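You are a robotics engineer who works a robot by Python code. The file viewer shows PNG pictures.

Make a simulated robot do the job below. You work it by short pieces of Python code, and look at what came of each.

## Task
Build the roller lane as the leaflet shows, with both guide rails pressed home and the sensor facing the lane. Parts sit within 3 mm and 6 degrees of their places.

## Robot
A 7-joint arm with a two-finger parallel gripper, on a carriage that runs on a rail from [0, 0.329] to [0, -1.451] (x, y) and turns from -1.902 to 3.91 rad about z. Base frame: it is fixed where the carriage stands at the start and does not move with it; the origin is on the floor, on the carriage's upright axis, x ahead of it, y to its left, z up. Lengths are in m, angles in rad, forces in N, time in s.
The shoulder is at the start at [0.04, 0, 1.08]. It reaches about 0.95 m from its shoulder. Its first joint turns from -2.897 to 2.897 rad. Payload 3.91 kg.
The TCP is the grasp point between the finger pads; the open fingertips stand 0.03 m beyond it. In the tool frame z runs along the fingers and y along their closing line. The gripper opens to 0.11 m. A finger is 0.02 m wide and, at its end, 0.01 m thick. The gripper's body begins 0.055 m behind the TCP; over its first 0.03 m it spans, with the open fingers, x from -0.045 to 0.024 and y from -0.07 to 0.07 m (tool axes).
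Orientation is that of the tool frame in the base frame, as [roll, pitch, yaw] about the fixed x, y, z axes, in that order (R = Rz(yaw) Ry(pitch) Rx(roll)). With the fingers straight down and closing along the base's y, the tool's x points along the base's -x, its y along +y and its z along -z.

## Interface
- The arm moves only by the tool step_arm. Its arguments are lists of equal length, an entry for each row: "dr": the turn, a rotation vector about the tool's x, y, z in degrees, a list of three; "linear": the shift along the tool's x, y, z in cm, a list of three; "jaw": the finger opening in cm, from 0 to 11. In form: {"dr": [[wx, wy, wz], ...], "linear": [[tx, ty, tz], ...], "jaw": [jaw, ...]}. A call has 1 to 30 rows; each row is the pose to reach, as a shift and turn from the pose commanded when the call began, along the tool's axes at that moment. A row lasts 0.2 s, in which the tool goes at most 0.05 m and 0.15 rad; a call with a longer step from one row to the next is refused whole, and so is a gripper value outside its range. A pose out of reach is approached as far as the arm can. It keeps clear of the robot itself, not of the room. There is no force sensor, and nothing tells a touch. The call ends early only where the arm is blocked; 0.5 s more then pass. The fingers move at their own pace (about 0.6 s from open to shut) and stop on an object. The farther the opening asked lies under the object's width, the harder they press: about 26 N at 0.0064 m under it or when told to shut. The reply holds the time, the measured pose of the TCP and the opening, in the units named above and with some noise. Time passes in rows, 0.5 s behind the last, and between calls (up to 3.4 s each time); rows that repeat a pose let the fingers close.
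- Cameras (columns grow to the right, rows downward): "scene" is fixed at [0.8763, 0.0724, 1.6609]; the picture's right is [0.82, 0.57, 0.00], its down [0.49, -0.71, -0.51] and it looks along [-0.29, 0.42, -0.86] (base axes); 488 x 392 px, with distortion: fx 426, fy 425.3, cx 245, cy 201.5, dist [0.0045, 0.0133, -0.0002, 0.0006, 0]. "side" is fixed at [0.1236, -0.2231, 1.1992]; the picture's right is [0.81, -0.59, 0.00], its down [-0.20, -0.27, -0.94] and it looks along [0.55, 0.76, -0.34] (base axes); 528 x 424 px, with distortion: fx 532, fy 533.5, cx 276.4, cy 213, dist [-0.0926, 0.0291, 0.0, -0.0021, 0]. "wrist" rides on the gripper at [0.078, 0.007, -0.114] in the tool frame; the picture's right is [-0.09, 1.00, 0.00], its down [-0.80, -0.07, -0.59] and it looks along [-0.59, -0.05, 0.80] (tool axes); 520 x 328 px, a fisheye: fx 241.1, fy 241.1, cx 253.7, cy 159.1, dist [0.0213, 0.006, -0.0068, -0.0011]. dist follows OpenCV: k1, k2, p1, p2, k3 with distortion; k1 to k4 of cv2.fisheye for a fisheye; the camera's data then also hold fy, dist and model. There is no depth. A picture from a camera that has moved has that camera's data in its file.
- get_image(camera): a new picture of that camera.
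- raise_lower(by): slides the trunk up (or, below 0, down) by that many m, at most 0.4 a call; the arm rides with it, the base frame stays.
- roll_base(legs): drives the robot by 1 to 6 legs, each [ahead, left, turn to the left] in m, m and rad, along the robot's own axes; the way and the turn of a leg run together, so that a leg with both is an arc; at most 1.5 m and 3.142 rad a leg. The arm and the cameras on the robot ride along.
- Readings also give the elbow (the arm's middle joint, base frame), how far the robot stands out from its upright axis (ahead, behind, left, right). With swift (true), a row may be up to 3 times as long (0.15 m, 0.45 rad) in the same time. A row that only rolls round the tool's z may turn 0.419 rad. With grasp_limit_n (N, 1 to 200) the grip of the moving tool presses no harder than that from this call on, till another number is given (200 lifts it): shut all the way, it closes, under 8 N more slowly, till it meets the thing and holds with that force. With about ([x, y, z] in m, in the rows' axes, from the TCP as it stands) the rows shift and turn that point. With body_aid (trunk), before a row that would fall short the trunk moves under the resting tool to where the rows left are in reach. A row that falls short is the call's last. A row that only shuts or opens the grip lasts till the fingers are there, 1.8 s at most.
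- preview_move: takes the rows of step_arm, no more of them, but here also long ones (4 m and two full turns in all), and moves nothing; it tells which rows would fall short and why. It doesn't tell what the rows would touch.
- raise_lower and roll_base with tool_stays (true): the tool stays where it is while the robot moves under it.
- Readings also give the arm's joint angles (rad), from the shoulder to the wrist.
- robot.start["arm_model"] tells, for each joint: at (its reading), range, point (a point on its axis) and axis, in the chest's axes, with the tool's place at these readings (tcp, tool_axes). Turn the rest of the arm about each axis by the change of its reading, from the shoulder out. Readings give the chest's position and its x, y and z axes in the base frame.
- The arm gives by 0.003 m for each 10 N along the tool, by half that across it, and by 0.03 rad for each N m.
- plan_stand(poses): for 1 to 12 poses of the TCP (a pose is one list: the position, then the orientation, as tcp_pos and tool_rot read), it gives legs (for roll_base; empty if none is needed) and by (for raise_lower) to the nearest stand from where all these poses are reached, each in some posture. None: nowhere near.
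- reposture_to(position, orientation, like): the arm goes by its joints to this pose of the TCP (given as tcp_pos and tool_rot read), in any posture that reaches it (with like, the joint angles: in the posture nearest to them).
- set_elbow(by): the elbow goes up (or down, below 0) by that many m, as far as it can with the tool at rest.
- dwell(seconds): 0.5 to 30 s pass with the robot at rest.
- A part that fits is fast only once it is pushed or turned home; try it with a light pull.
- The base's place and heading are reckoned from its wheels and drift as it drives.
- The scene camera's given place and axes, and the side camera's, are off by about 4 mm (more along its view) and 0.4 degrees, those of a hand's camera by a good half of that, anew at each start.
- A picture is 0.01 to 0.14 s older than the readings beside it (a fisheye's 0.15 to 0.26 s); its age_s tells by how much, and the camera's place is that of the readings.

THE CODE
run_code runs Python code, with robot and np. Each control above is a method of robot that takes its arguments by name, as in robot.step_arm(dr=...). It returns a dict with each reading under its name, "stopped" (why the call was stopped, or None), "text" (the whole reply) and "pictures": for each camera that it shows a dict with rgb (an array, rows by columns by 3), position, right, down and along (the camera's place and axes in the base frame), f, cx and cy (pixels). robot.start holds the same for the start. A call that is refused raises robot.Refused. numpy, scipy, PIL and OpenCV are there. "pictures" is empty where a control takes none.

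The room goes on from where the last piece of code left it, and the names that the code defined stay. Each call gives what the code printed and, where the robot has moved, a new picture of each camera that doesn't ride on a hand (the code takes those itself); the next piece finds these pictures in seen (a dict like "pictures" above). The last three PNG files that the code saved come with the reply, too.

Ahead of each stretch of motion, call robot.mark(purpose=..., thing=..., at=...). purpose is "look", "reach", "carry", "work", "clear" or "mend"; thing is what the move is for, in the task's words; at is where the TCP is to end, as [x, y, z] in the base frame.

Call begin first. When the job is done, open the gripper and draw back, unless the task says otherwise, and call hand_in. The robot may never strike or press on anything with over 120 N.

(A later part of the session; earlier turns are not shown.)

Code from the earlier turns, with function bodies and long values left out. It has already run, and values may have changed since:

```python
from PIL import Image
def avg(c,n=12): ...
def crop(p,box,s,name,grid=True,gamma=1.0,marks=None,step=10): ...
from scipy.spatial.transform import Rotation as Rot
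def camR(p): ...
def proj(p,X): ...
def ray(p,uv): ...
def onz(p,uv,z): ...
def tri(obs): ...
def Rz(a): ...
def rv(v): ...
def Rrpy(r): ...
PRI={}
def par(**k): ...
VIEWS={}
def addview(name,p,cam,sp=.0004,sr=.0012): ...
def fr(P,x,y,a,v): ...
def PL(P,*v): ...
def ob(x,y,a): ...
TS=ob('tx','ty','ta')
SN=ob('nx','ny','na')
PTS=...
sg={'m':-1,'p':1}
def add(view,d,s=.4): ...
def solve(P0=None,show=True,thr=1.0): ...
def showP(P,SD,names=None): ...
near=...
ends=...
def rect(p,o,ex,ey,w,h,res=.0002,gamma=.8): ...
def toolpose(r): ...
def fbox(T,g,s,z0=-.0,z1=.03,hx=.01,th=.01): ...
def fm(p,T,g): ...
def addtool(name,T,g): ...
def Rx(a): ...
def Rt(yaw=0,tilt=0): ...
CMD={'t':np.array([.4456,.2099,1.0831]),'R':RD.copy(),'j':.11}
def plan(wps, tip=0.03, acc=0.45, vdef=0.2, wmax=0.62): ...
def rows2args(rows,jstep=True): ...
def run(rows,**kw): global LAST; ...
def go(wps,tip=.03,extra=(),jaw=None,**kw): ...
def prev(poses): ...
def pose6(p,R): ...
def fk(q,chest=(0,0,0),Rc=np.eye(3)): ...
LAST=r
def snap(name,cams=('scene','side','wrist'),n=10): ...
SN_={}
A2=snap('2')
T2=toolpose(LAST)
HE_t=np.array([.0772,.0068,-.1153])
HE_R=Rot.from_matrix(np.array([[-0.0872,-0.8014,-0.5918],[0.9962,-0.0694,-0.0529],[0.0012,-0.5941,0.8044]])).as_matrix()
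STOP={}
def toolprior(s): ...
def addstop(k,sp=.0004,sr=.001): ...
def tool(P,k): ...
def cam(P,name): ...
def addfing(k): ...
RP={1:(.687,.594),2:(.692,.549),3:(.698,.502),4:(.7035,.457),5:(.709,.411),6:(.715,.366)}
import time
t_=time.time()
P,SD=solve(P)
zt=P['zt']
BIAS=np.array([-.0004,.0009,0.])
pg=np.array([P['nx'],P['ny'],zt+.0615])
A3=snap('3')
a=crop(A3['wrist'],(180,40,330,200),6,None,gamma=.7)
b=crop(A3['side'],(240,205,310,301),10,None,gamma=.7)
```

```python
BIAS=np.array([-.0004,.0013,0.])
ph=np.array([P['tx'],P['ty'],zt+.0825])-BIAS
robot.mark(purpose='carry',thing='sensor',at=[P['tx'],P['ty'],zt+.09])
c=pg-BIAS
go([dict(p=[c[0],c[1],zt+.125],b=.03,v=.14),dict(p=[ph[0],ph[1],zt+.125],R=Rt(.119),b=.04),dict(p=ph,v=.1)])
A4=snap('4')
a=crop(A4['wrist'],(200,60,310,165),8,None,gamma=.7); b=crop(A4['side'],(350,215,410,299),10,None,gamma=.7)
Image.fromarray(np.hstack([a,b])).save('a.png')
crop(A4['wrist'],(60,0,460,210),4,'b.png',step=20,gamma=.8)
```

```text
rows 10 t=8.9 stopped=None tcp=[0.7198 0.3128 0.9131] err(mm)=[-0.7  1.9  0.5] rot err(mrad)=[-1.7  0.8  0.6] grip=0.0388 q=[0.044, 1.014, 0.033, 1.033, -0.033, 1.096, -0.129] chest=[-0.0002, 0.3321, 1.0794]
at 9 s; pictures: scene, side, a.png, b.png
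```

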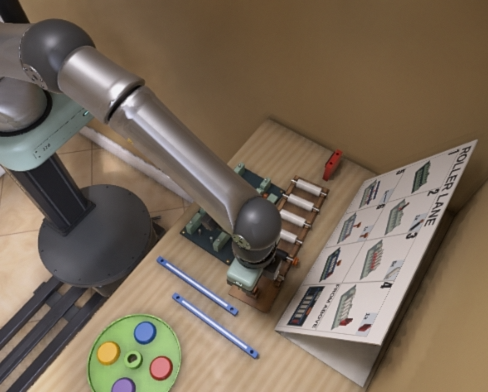

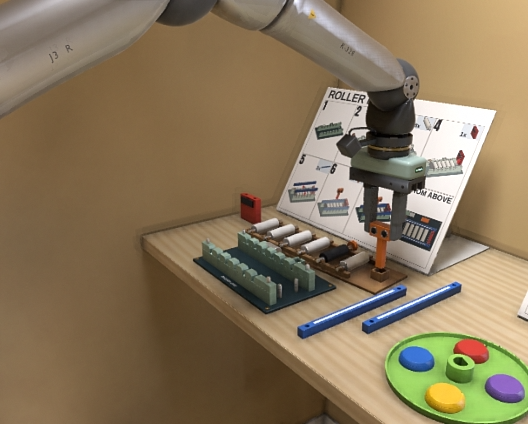

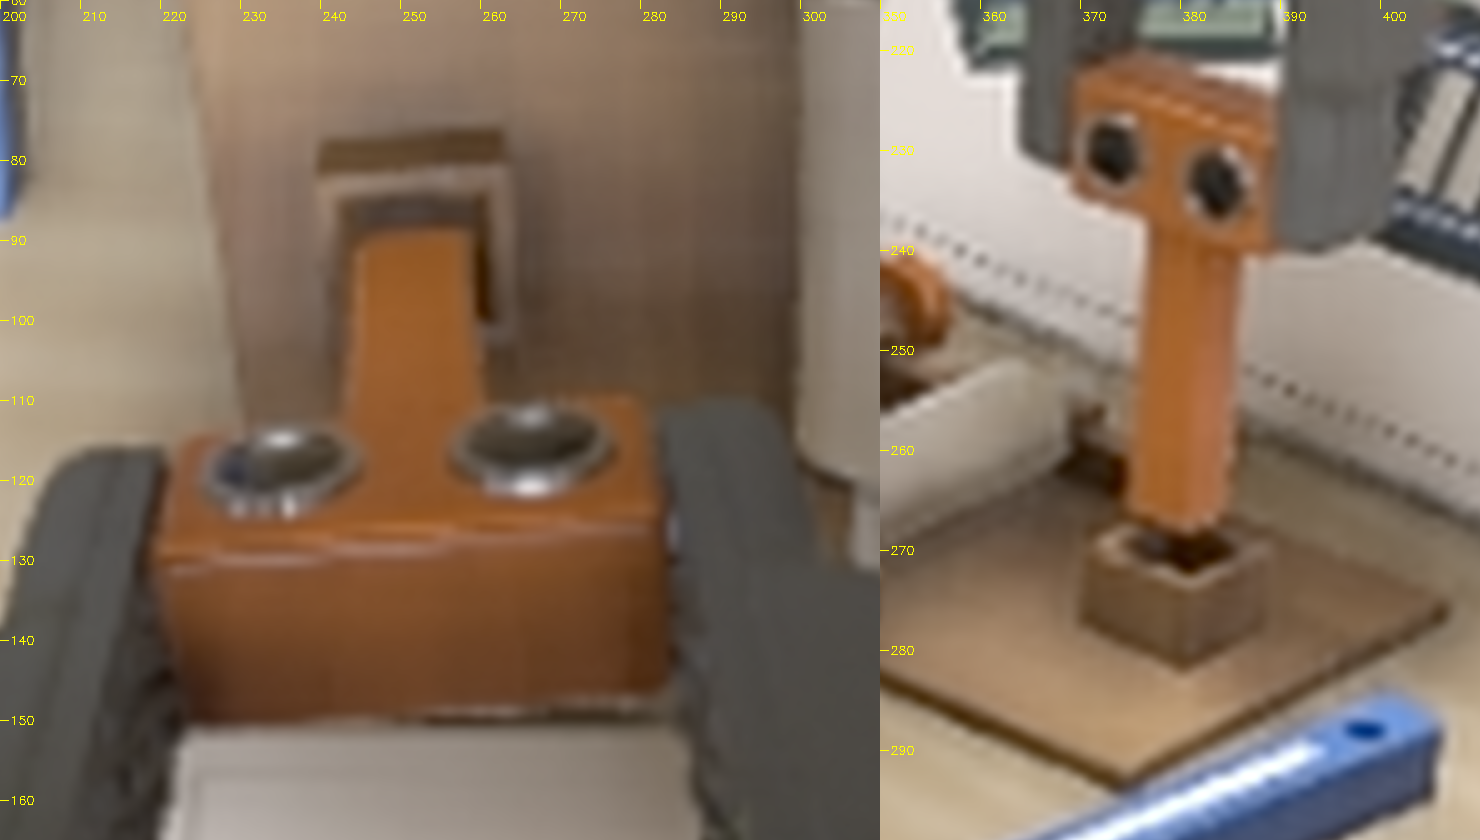

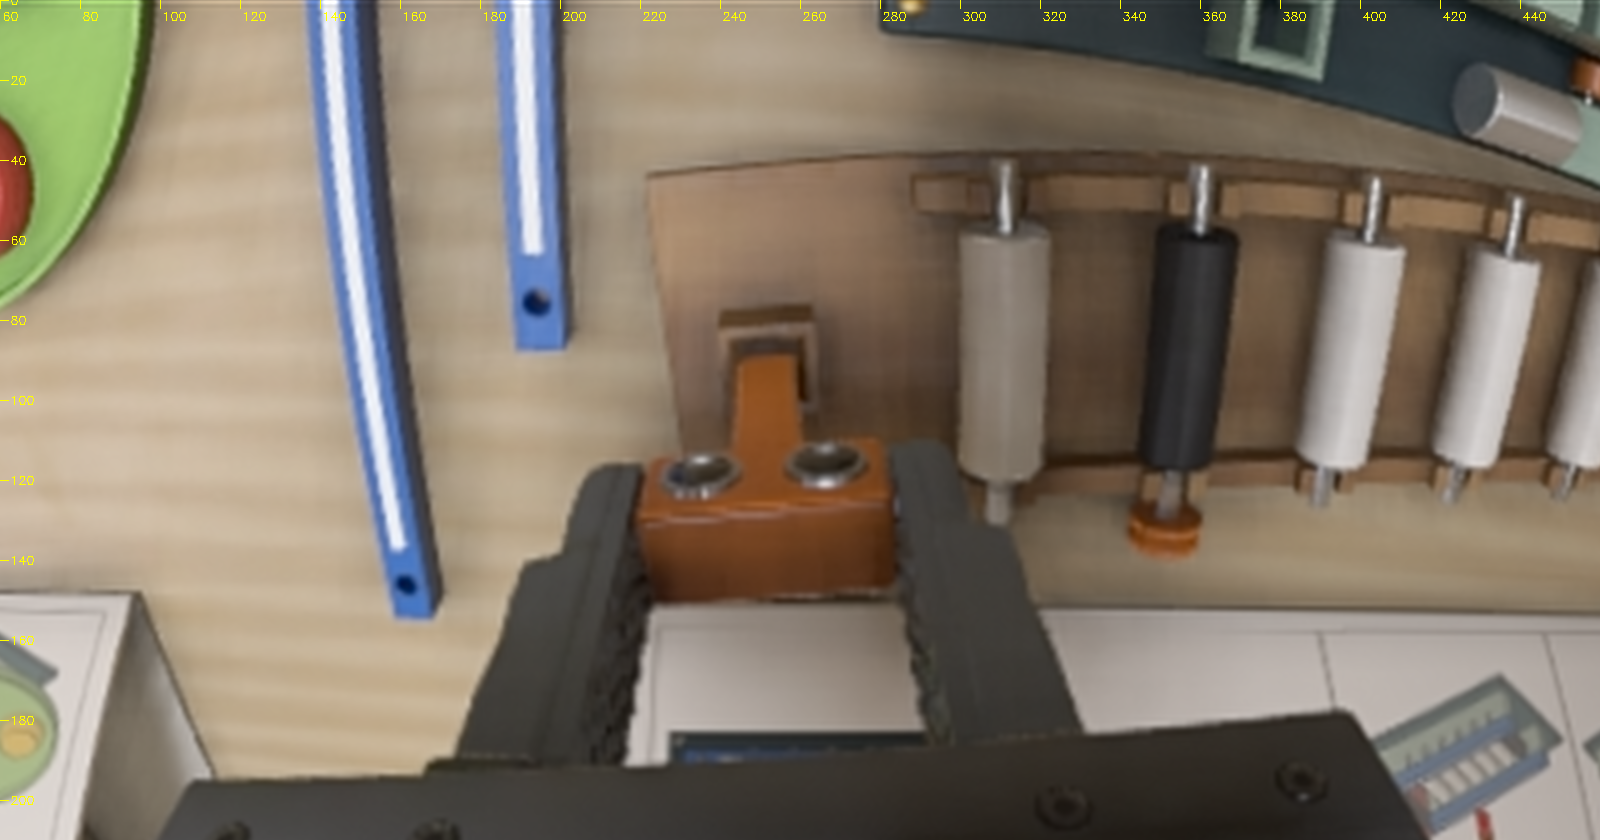

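```python
crop(A4['wrist'],(278,0,500,145),7,'a.png',gamma=.7)
a=crop(A4['wrist'],(145,55,215,165),10,None,gamma=.8); b=crop(A3['wrist'],(150,20,240,130),10,None,gamma=.8)
Image.fromarray(np.hstack([a,b])).save('b.png')
crop(A3['wrist'],(250,20,480,200),6.5,'c.png',gamma=.7)
```

```text
at 9 s; pictures: a.png, b.png, c.png
```

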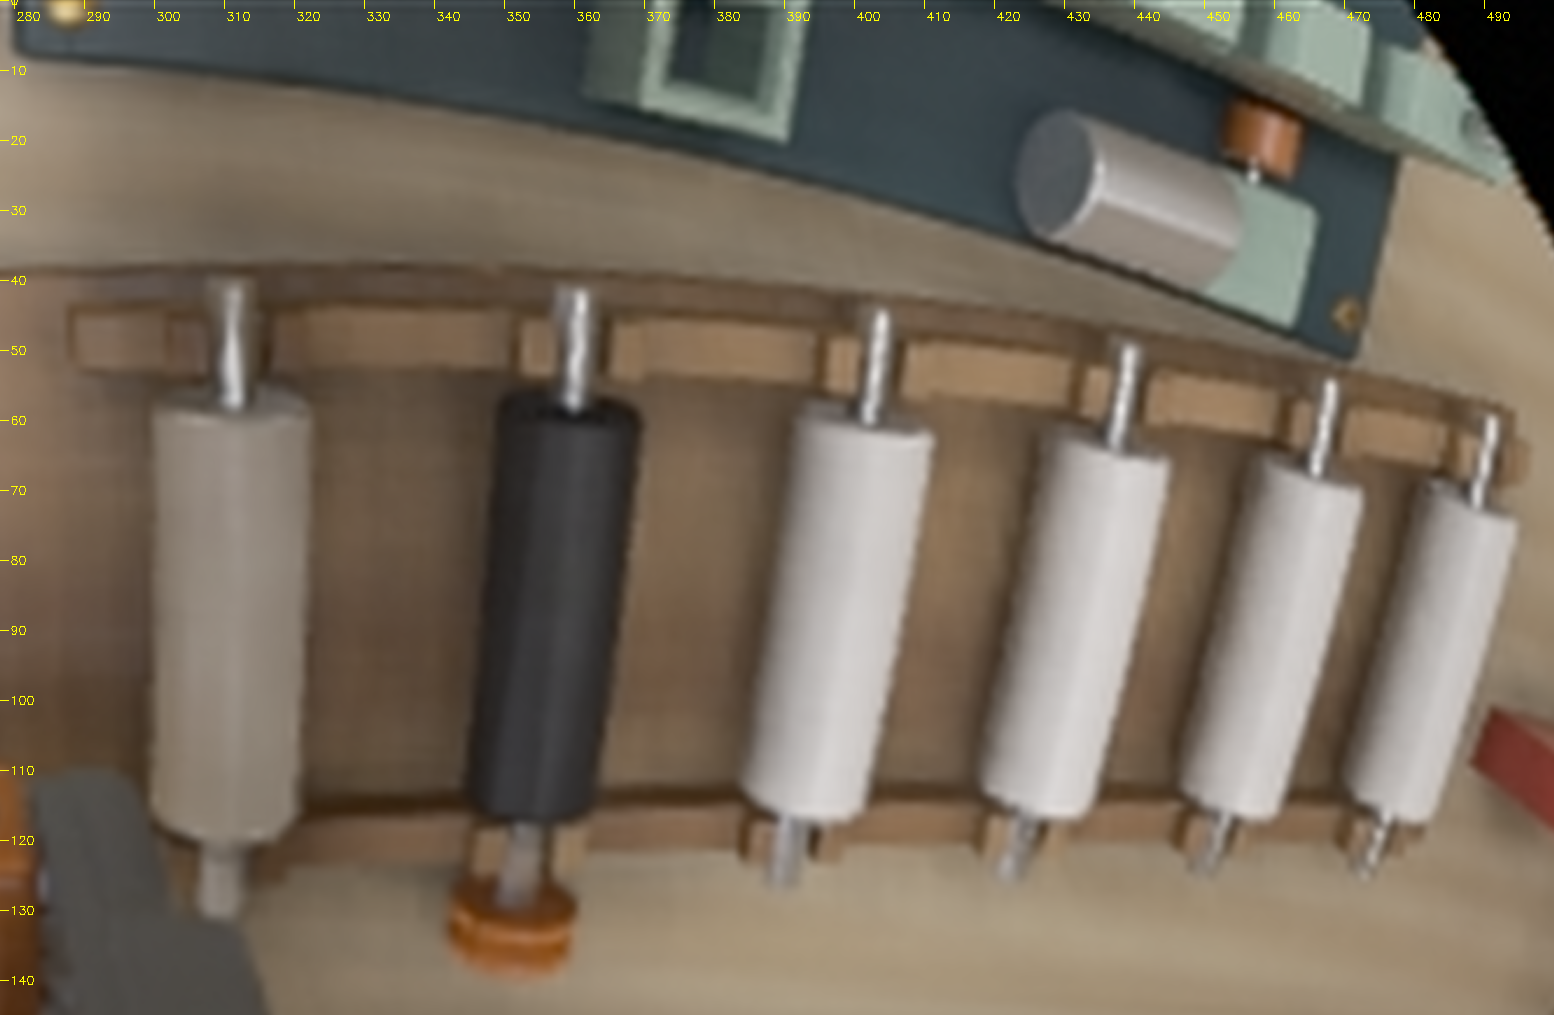

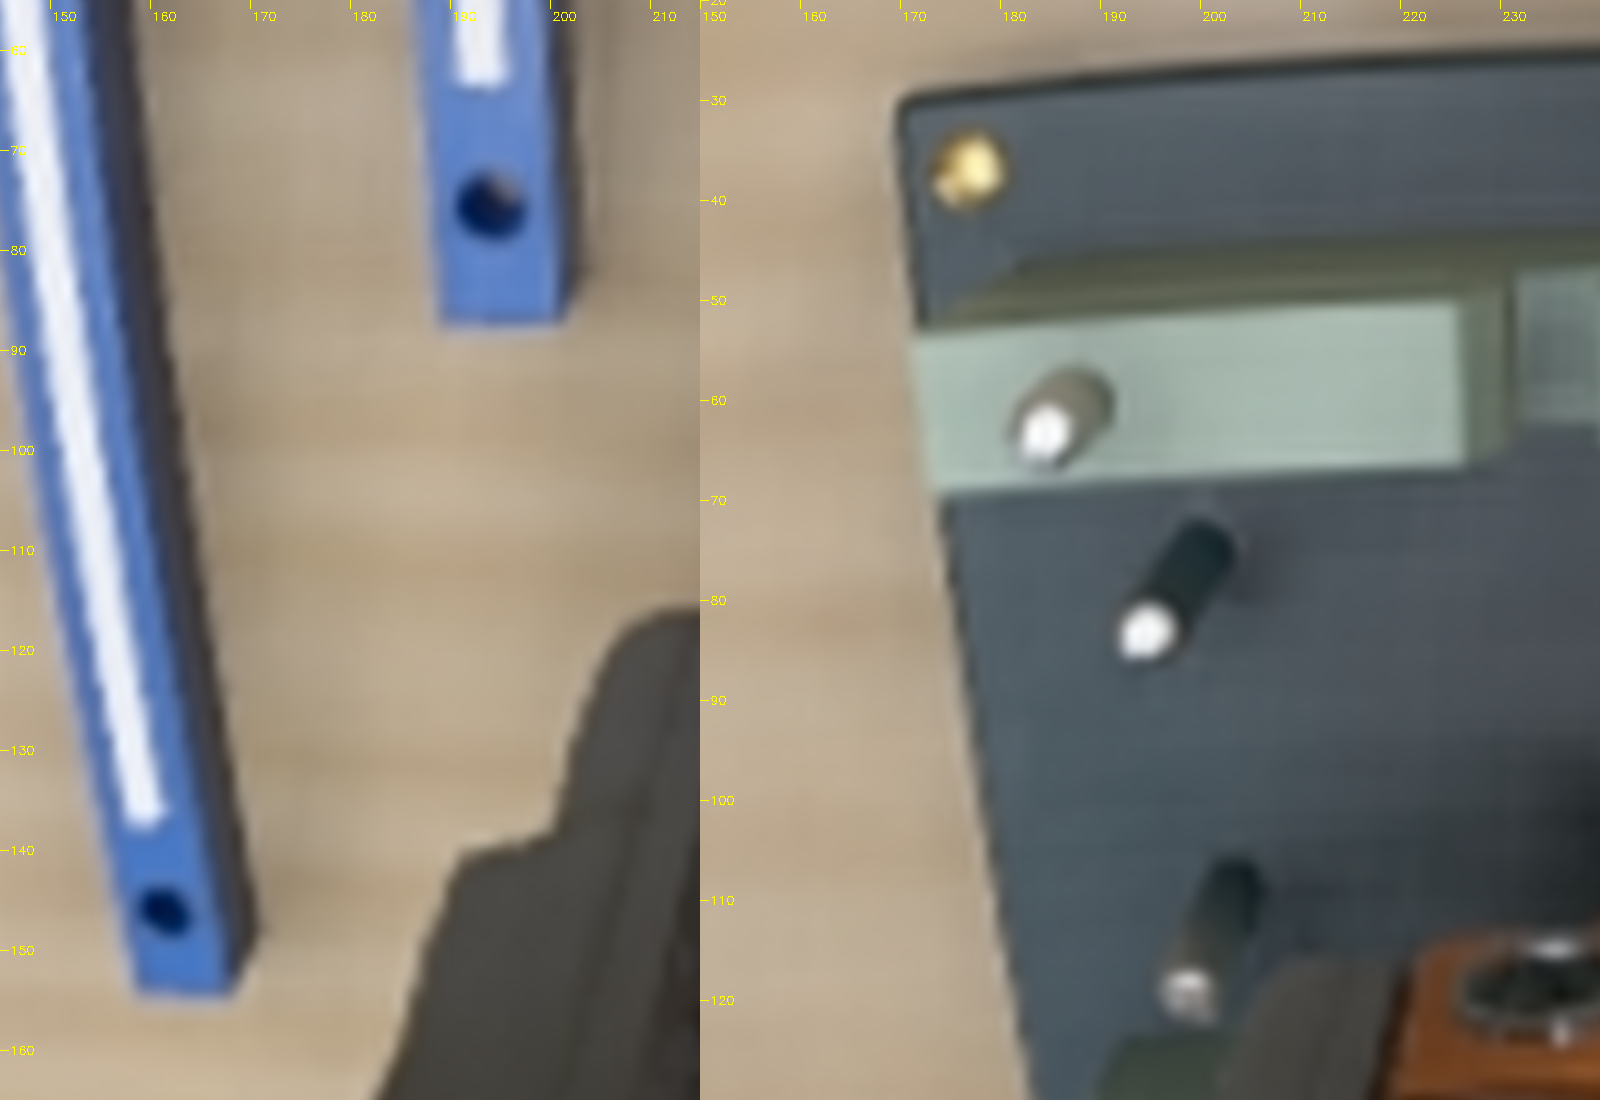

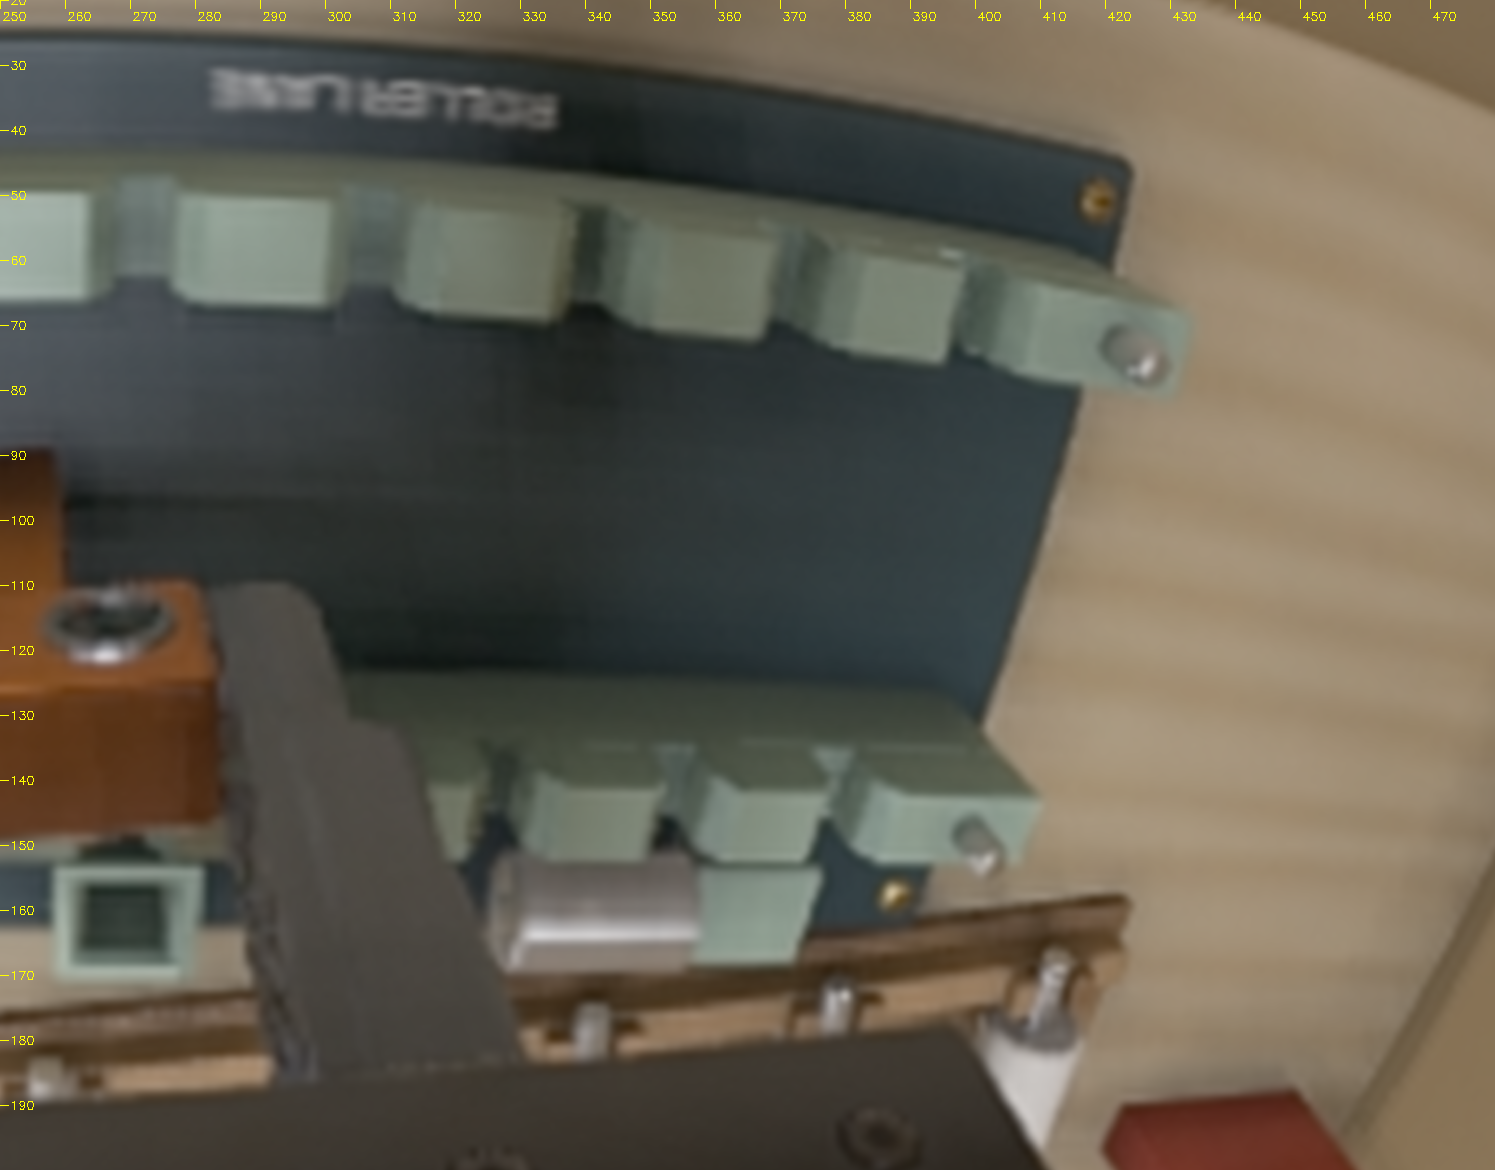

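```python
for k in '34': addstop(k); addfing(k)
par(hnx=(0,.002),hny=(0,.002),hnz=(.086,.002),ti=(.0075,.002),tf=(.003,.002),rax=(.0447,.001))
for i in RP:
    for a in 'mp': PTS[f'R{i}{a}']=lambda P,i=i,a=a:fr(P,f'R{i}x',f'R{i}y',f'R{i}a',[sg[a]*P['rax'],0,P['hr']])
def held(P,k,v): t,R=tool(P,k); return t+R@np.asarray(v,float)
for a in 'mp':
    for b in 'mp':
        PTS[f'hp4{a}{b}']=lambda P,a=a,b=b:held(P,'4',[P['hnx']-sg[a]*P['npw'],P['hny']+sg[b]*P['npw'],P['hnz']])
        PTS[f'Ti{a}{b}']=lambda P,a=a,b=b:TS(P,sg[a]*P['ti'],sg[b]*P['ti'],P['th'])
        PTS[f'Tb{a}{b}']=lambda P,a=a,b=b:TS(P,sg[a]*P['to'],sg[b]*P['to'],P['tf'])
add('w4',dict(Tmm=(239.5,81.7),Tmp=(263.6,80.2),Tpp=(264.8,102.5),Timm=(242.4,85.1),Timp=(261.2,83.8),Tipp=(261.8,99.8),Tbmm=(239.8,77.8),Tbmp=(262.9,76.1),hp4mm=(244.4,89.6),hp4mp=(258.3,88.6),
  R6m=(311.2,40.6),R6p=(309.4,130.4),R5m=(360.3,41.3),R4m=(403.8,44.5),R4p=(390.1,125.5),R3m=(439.3,49.3),R3p=(422.4,125),R2m=(468,54.2),R2p=(449.9,124.5),R1m=(491,59.5),R1p=(472.8,124.6),
  S2=(287.3,1.2),S3=(470.2,44.8),Kpm=(369,15.3),Kpp=(390.7,20.7),A2=(194.1,75.5),B2=(161.6,146.2),Apmt=(188.8,87.7),Appt=(201.3,87.6),Bpmt=(158.6,154.6),Bppt=(168.2,154.7),Emmb=(488.2,108.8),Empb=(491,101),F4mpi=(220.3,115.8),F4ppi=(282.7,111)),.45)
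add('side4',dict(hp4mp=(374.5,266),hp4mm=(380.3,268),hp4pm=(384.9,266)),.5)
add('side0',dict(Tbmm=(380.4,282.4),Tbmp=(369.8,277.3),Tbpm=(388.6,278)),.5)
add('w3',dict(S1=(176.9,37.1),S4=(418.7,50.7),S3=(387.5,157.5),P1=(184.4,63.2),P3=(426.2,76.2),P4=(401.3,152.3),Q1=(194.7,83.2),Q2=(198.7,119),Wmmmt=(171,53.8),Wmpmt=(173,69.5),Wmmpt=(433.3,68.3),Wmppt=(430.7,81.2),Wpmpt=(410.3,142.5),Wpppt=(407.3,153.2),Wpmpb=(394.5,126.7),
  Kmm=(258,153.4),Kmp=(281.3,153),Kpm=(258.3,170.8),Kpp=(279.8,170.7),n6mmm=(225.8,50),n6mpm=(226.7,66.6),n5mmm=(263.6,49.5),n5mpm=(263.6,66.2),n4mmm=(301.3,50.8),n4mpm=(300.3,67.4),n5mmp=(281,49.8),n5mpp=(280,66.6),n1pmp=(388.8,142),n1ppp=(386,152.8),n2pmp=(363.7,141.3),n2ppp=(361.2,152.6),
  R1m=(412.7,167.8),R2m=(379.3,172.5),R3m=(341.3,176),Empb=(422.3,190),Eppb=(449.5,188),Emmb=(419.5,196.3)),.45)
t_=time.time();P,SD=solve(P); showP(P,SD); print(time.time()-t_)
for k in '01234': print(k,(tool(P,k)[0]-SN_[k]['cmd']['t'])*1000,Rot.from_matrix(tool(P,k)[1]@SN_[k]['cmd']['R'].T).as_rotvec()*1000)
print('post bottom - holder top',(held(P,'4',[P['hnx'],P['hny'],P['hnz']])-TS(P,0,0,P['th']))*1000)
```

```text
rms 0.29528535770905584 [('side0', 'R4m', [-1.5, 0.2]), ('w0', 'F0mmi', [0.2, -1.3]), ('w2', 'Nmp', [-0.7, -1.0]), ('w2', 'R2m', [0.2, -1.0]), ('w3', 'Wpppt', [-1.3, -0.2])]
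scene_t0=-1.7±2.1; scene_r0=-0.8±2.2; scene_t1=-2.8±2.0; scene_r1=-5.8±2.3; scene_t2=-0.2±1.4; scene_r2=0.6±1.4; side_t0=-0.6±1.2; side_r0=-1.1±1.1; side_t1=0.8±1.0; side_r1=-1.2±1.4; side_t2=-2.7±1.3; side_r2=-0.2±1.0; wrist_t0=1.0±0.2; wrist_r0=-5.4±1.2; wrist_t1=-2.0±0.4; wrist_r1=1.0±1.1; wrist_t2=-0.1±0.6; wrist_r2=-0.7±1.2; zt=799.9±0.7; px=564.3±0.3; py=448.1±0.3; pa=1.1±1.4; hp=5.6±0.4; wx=37.0±0.1; ww=6.1±0.1; hw=37.2±0.4; wl=103.9±0.2; pl=91.9±0.2; hpin=45.1±0.4; qx=16.0±0.2; qy=-91.2±0.3; hq=27.0±0.5; sx=64.1±0.3; sy=-30.0±0.2; so=10.7±0.1; hs=23.4±0.4; scx0=-51.0±0.2; scx1=72.2±0.3; scy=108.1±0.2; hsc=5.2±0.4; rAx=614.2±0.4; rAy=258.3±0.4; rAa=1.1±2.0; rBx=693.6±0.5; rBy=214.0±0.4; rBa=-7.7±2.0; rl=103.6±0.3; rw=5.9±0.2; rh=13.0±0.3; ex=703.5±0.6; ey=673.7±0.7; ea=1581.2±7.8; eh=55.3±0.4; el=28.8±0.3; ew=6.4±0.2; tx=720.4±0.5; ty=312.5±0.4; ta=104.2±10.5; to=10.9±0.1; th=18.3±0.5; nx=568.0±0.3; ny=401.3±0.3; na=83.1±7.4; nh=78.3±0.5; nl=19.8±0.2; nw=8.3±0.2; nhh=20.8±0.6; fg=1.0±0.1; ftz=30.0±0.5; fhx=9.6±0.1; bx=-0.1±0.4; by=0.1±0.8; ba=1.0±1.1; npx=0.2±0.5; npw=5.9±0.2; hr=16.6±0.4; n0=72.9±0.3; npit=26.2±0.1; ntw=6.0±0.1; si=7.0±2.0; R1x=687.0±0.5; R1y=595.0±0.6; R1a=125.4±7.5; R2x=692.5±0.5; R2y=549.3±0.6; R2a=122.3±7.0; R3x=697.6±0.5; R3y=503.4±0.5; R3a=120.2±6.5; R4x=703.3±0.5; R4y=457.9±0.4; R4a=124.4±6.0; R5x=708.8±0.5; R5y=411.8±0.7; R5a=121.8±11.9; R6x=714.2±0.5; R6y=366.3±0.4; R6a=119.1±5.2; hnx=0.0±0.5; hny=-0.5±0.3; hnz=85.9±0.8; ti=8.1±0.2; tf=4.5±0.6; rax=44.8±0.2
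4.185206651687622
0 [-0.1294  0.1293 -0.2585] [ 0.4894 -0.3015  0.9723]
1 [-0.3471  0.6091 -0.4425] [ 0.5752 -1.1996  1.4985]
2 [-0.3475  1.5781  0.1411] [1.7285 2.5978 1.748 ]
3 [0.1161 1.7547 0.0794] [0.9256 5.346  5.2198]
4 [-0.611   1.9331 -0.3535] [-0.5254  1.0793 -0.437 ]
post bottom - holder top [-0.5515 -0.1569  8.0734]
at 9 s; pictures: none, as the robot has not moved
```

```python
zt=P['zt']
def tip(): return CMD['t']+CMD['R']@[0,0,.03]
def mark(purpose,thing,p,R=None): robot.mark(purpose=purpose,thing=thing,at=[round(float(x),4) for x in np.array(p)-(CMD['R'] if R is None else R)@[0,0,.03]])
p=tip()+[.0005,.0002,-.0222]
mark('carry','sensor',p)
go([dict(p=p,v=.05)])
p2=p+[0,0,.036]
mark('clear','sensor',p2)
rows=[(CMD['t'],CMD['R'],.054)]+[(a,b,.054) for a,b,c in plan([dict(p=p2,v=.12)])]
run(rows)
A5=snap('5')
a=crop(A5['wrist'],(200,50,310,155),8,None,gamma=.7); b=crop(A5['side'],(350,215,410,299),10,None,gamma=.7)
Image.fromarray(np.hstack([a,b])).save('a.png')
```

```text
rows 3 t=9.9 stopped=None tcp=[0.7207 0.3122 0.8902] err(mm)=[-0.3  1.1 -0.2] rot err(mrad)=[-1.7  0.8  0.6] grip=0.0388 q=[0.044, 1.049, 0.033, 1.028, -0.033, 1.066, -0.129] chest=[-0.0004, 0.332, 1.0794]
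rows 5 t=11.4 stopped=None tcp=[0.7198 0.3121 0.926 ] err(mm)=[-1.2  1.  -0.4] rot err(mrad)=[-1.7  0.8  0.6] grip=0.054 q=[0.045, 1.002, 0.033, 1.014, -0.033, 1.127, -0.131] chest=[-0.0004, 0.332, 1.0794]
at 11 s; pictures: scene, side, a.png
```

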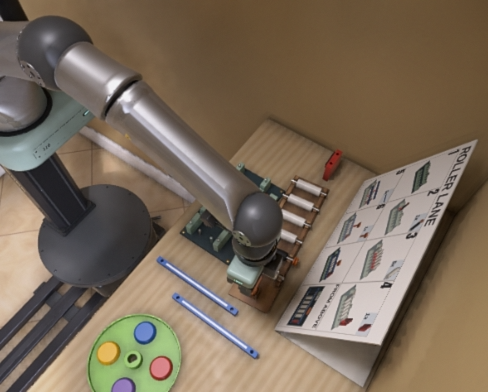

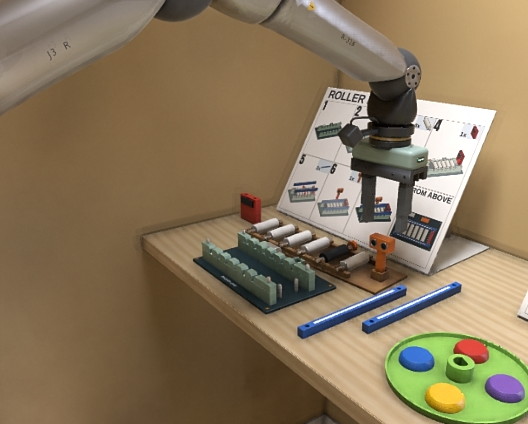

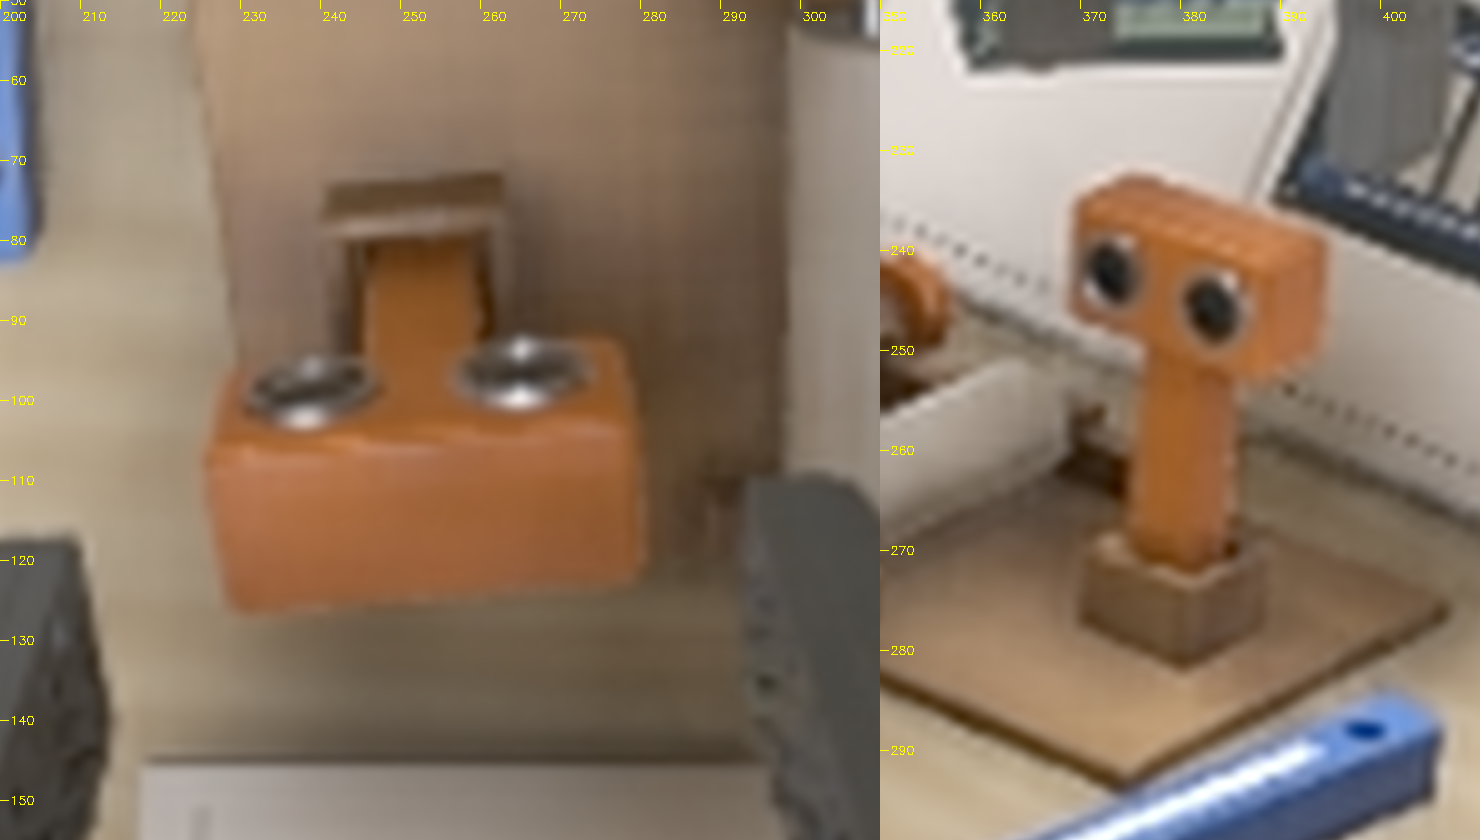

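```python
BIAS=np.array([-.0006,.0014,0.])
DG=.0045
def rollerpos(i): return np.array([P[f'R{i}x'],P[f'R{i}y'],zt+P['hr']])
g=rollerpos(5)-[0,0,DG]-BIAS
mark('reach','drive roller',g)
go([dict(p=[g[0],g[1],zt+.093],R=Rt(.1215),j=.036,b=.034),dict(p=g+[0,0,.022],j=.034,b=.005),dict(p=g,v=.07)],extra=[.012])
A6=snap('6')
a=crop(A6['wrist'],(190,40,320,195),6,None,gamma=.6); b=crop(A6['side'],(300,200,380,293),10,None,gamma=.7)
Image.fromarray(np.hstack([a,b])).save('a.png')
```

```text
rows 9 t=14.0 stopped=None tcp=[0.7072 0.4112 0.8416] err(mm)=[-2.2  0.8 -0.4] rot err(mrad)=[ 3.8 -1.5  3.1] grip=0.0188 q=[-0.101, 1.096, 0.033, 1.082, -0.035, 0.962, 0.012] chest=[-0.0003, 0.332, 1.0794]
at 14 s; pictures: scene, side, a.png
```

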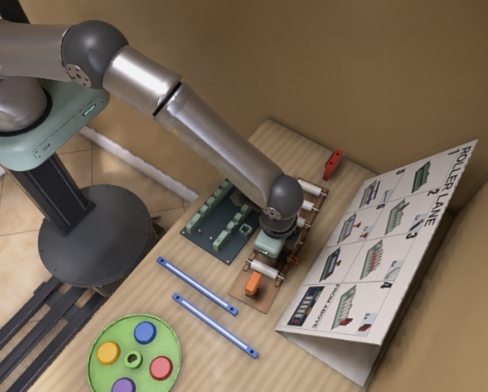

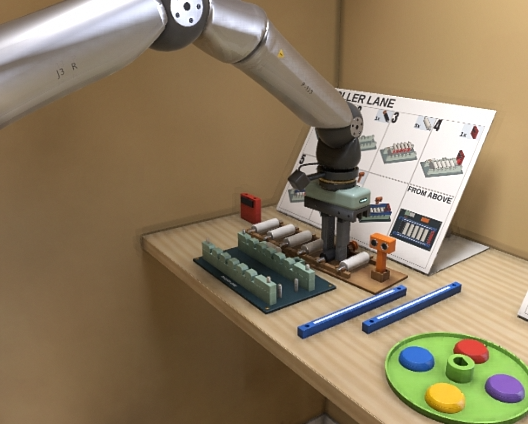

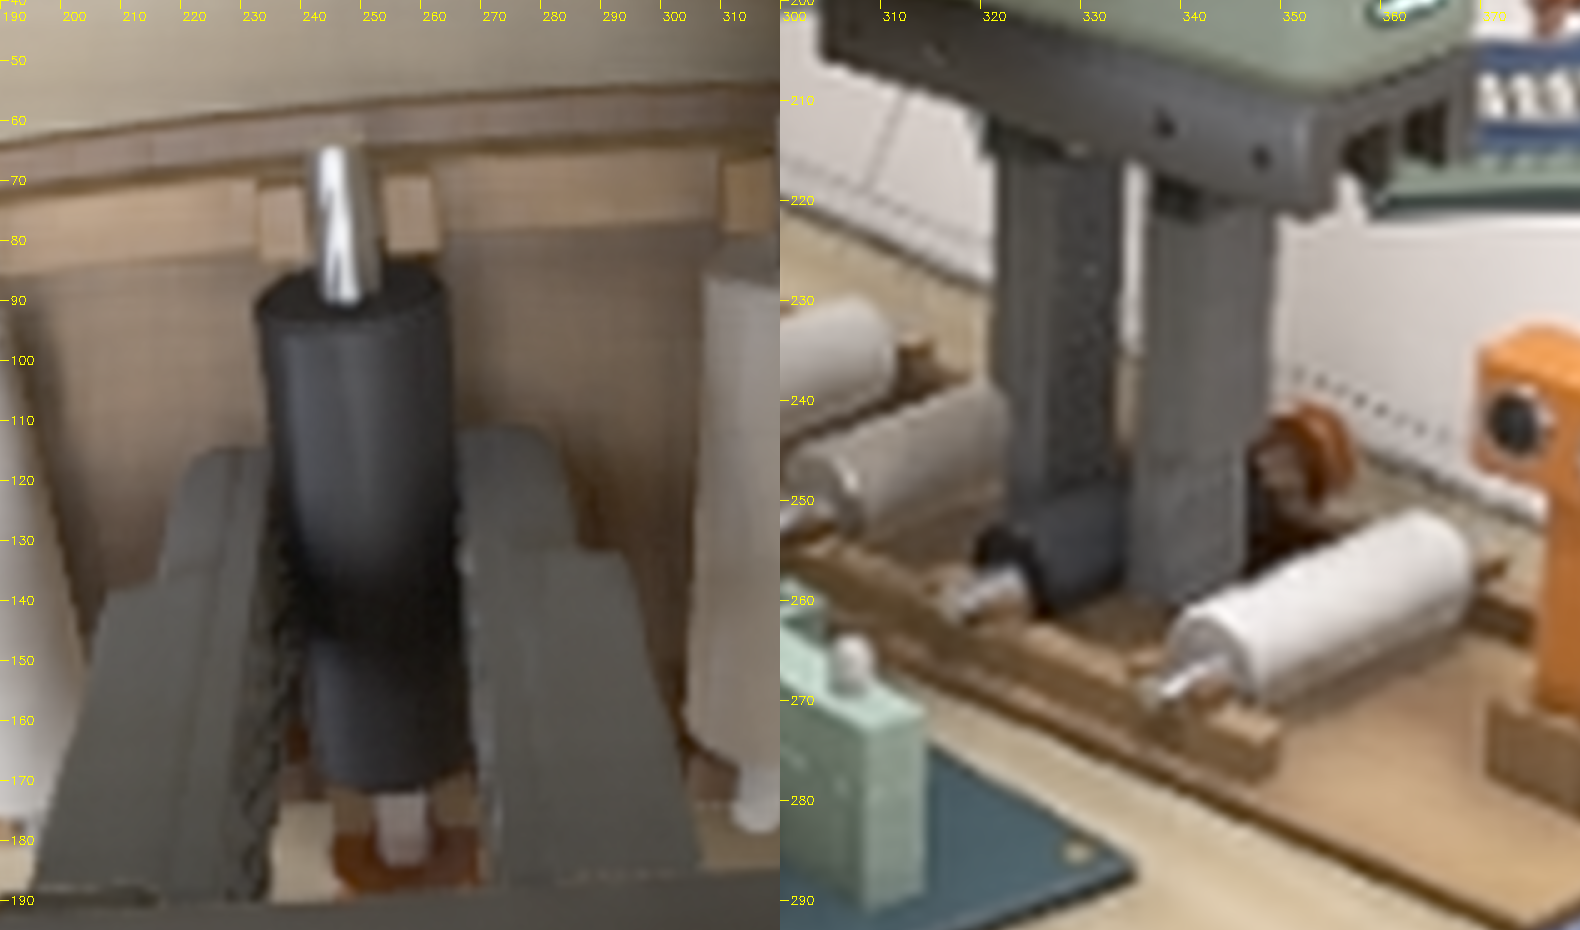

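```python
def circ(c,ax,r,n=24):
    ax=np.asarray(ax,float);ax=ax/np.linalg.norm(ax);u=np.cross(ax,[0.1,0.2,1] if abs(ax[2])<.9 else [1,0,0]);u/=np.linalg.norm(u);v=np.cross(ax,u)
    a=np.linspace(0,2*np.pi,n+1)[:,None]; return c+r*(np.cos(a)*u+np.sin(a)*v)
def rollerlines(c,ax):
    ax=np.asarray(ax,float)
    return [circ(c+s*.029*ax,ax,.01) for s in(-1,1)]+[circ(c+s*.0448*ax,ax,.0026) for s in(-1,1)]
def seg(a,b,n=8): return np.linspace(a,b,n)
def platelines(P):
    L=[]
    ys=[P['wl']]+[P['n0']-i*P['npit']+s*P['ntw'] for i in range(6) for s in(1,-1)]+[-P['wl']]
    for w in(-1,1):
        for j in range(0,14,2):
            c=[PL(P,w*P['wx']+a*P['ww'],ys[j+b],P['hw']) for a,b in((-1,0),(1,0),(1,1),(-1,1),(-1,0))]
            L.append(np.array(c))
        for b in(-1,1): L.append(circ(PL(P,w*P['wx'],b*P['pl'],P['hpin']),[0,0,1],.0017,10))
        L.append(circ(PL(P,w*P['qx'],P['qy'],P['hq']),[0,0,1],.0017,10))
    L.append(np.array([PL(P,P['sx']+a*P['so'],P['sy']+b*P['so'],P['hs']) for a,b in((-1,-1),(1,-1),(1,1),(-1,1),(-1,-1))]))
    return L
def ov(view,L,box,s,gamma=.7):
    c=cam(P,view); return crop(c,box,s,None,gamma=gamma,marks=[proj(c,l) for l in L])
def quick(k):
    s=SN_[k]; STOP[k]=toolprior(s)+(s['r']['grip_width'],)
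    for c,p in s['pics'].items():
        q=dict(p); q['R0']=camR(p); q['pos0']=np.array(p['position']); q['cam']=c; q['stop']=k
        VIEWS[('w' if c=='wrist' else c)+k]=q
    t,R=tool(P,k); print(k,'tool-cmd mm',np.round((t-s['cmd']['t'])*1000,2),'mrad',np.round(Rot.from_matrix(R@s['cmd']['R'].T).as_rotvec()*1000,1))
    return t,R
t6,R6=quick('6'); hold=R6.T@(rollerpos(5)-t6); print('roller in hand',hold*1000)
def seat(i): return PL(P,0,P['n0']-(i-1)*P['npit'],.0277)
hold[1]=0
R=Rt(P['pa']); d=seat(1)-R@(hold-[0,0,.03])-BIAS
mark('carry','drive roller',d)
c=tip()
go([dict(p=[c[0],c[1],zt+.066],b=.03,v=.14),dict(p=[d[0],d[1],zt+.066],R=R,b=.025),dict(p=d+[0,0,.016],v=.1)])
A7=snap('7'); t7,R7=quick('7')
rc=t7+R7@hold; print('roller - seat',(rc-seat(1))*1000)
L=platelines(P)+rollerlines(rc,R7[:,0])
Image.fromarray(np.hstack([ov('w7',[],(190,40,320,195),6),ov('w7',L,(190,40,320,195),6)])).save('a.png')
Image.fromarray(np.hstack([ov('side7',[],(195,205,275,275),10),ov('side7',L,(195,205,275,275),10)])).save('b.png')
```

```text
6 tool-cmd mm [-1.31  1.08 -0.98] mrad [ 2.3 -2.6  2.4]
roller in hand [-0.6753  0.1844 24.5245]
rows 10 t=16.6 stopped=None tcp=[0.564  0.5205 0.8685] err(mm)=[-0.2  0.9  0.3] rot err(mrad)=[-0.6 -1.   0.4] grip=0.0187 q=[-0.344, 0.784, 0.002, 1.651, -0.005, 0.707, 0.351] chest=[-0.0003, 0.332, 1.0794]
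7 tool-cmd mm [ 0.34  1.6  -0.08] mrad [-1.3 -0.3 -0. ]
roller - seat [ 0.9484  0.1664 15.9205]
at 17 s; pictures: scene, side, a.png, b.png
```

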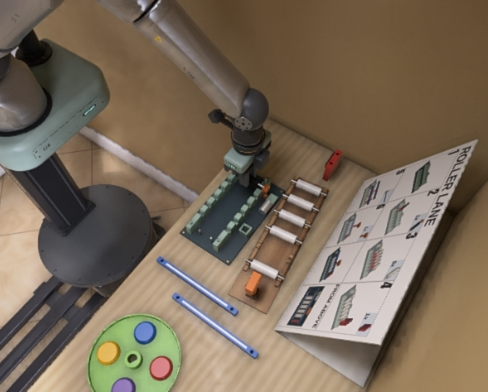

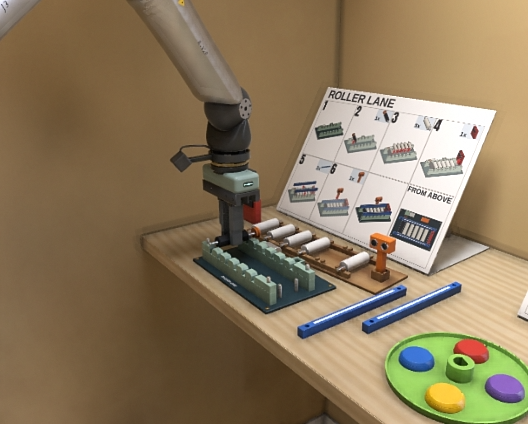

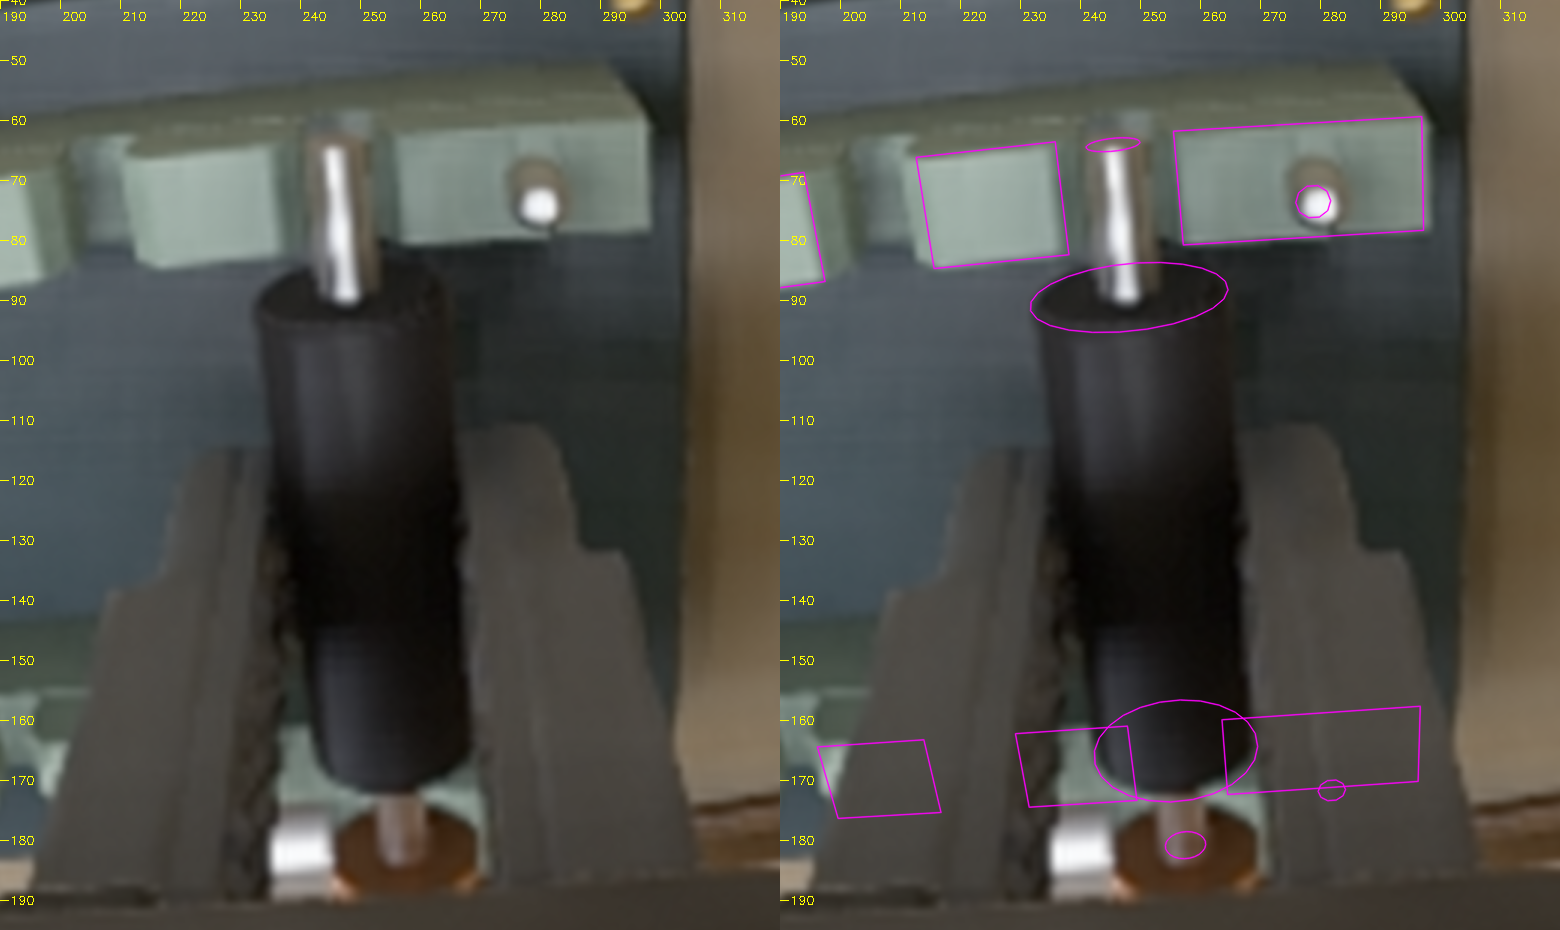

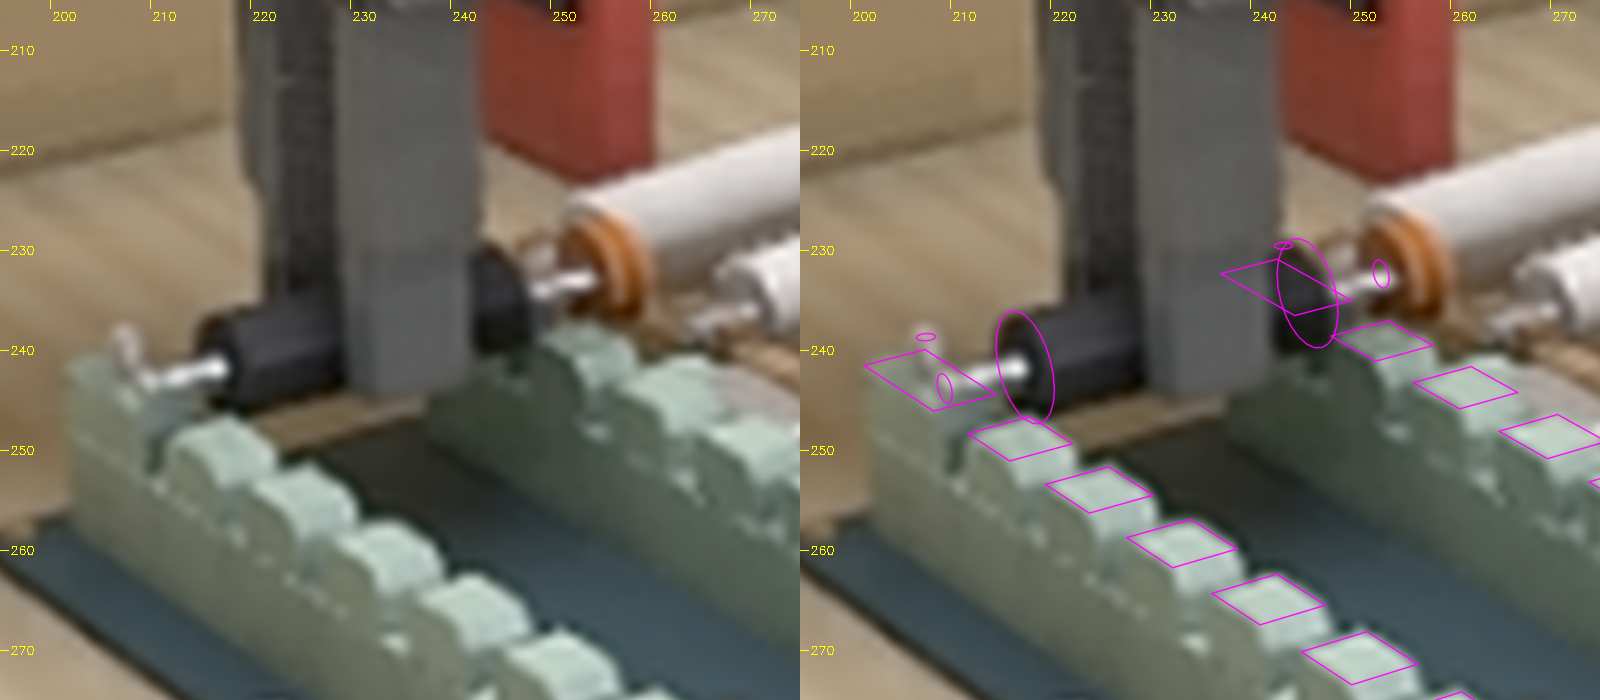

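```python
p=tip()+[-.0006,0,-.0157]
mark('carry','drive roller',p)
go([dict(p=p,v=.045)])
p2=p+[0,0,.036]
mark('clear','drive roller',p2)
run([(CMD['t'],CMD['R'],.03)]+[(a,b,.034) for a,b,c in plan([dict(p=p2,v=.12)])])
A8=snap('8'); quick('8')
L=platelines(P)+rollerlines(seat(1),[1,0,0])
Image.fromarray(np.hstack([ov('w8',[],(190,25,320,180),6),ov('w8',L,(190,25,320,180),6)])).save('a.png')
Image.fromarray(np.hstack([ov('side8',[],(195,205,275,275),10),ov('side8',L,(195,205,275,275),10)])).save('b.png')
TILT=.62
prev([(rollerpos(1)+[0,0,.05],Rt(.122)),(rollerpos(1)-[0,0,DG],Rt(.122)),(rollerpos(1)+[0,0,.05],Rt(.122)),(seat(2)+[0,0,.04],Rt(0,TILT)),(seat(2),Rt(0,TILT)),(seat(6),Rt(0,TILT))])
```

```text
rows 3 t=17.5 stopped=None tcp=[0.5634 0.5222 0.8526] err(mm)=[-0.2  2.6  0.1] rot err(mrad)=[-2.6 -1.   0.4] grip=0.0187 q=[-0.347, 0.81, 0.002, 1.655, -0.007, 0.681, 0.351] chest=[-0.0004, 0.3319, 1.0794]
rows 5 t=19.6 stopped=None tcp=[0.5627 0.5215 0.8886] err(mm)=[-0.9  1.9  0.1] rot err(mrad)=[-5.6 -0.   1.4] grip=0.0337 q=[-0.347, 0.747, 0.0, 1.651, -0.007, 0.747, 0.351] chest=[-0.0003, 0.332, 1.0794]
8 tool-cmd mm [0.11 2.08 0.14] mrad [-4.2  1.4  1.2]
every row is in reach
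at 20 s; pictures: scene, side, a.png, b.png
```

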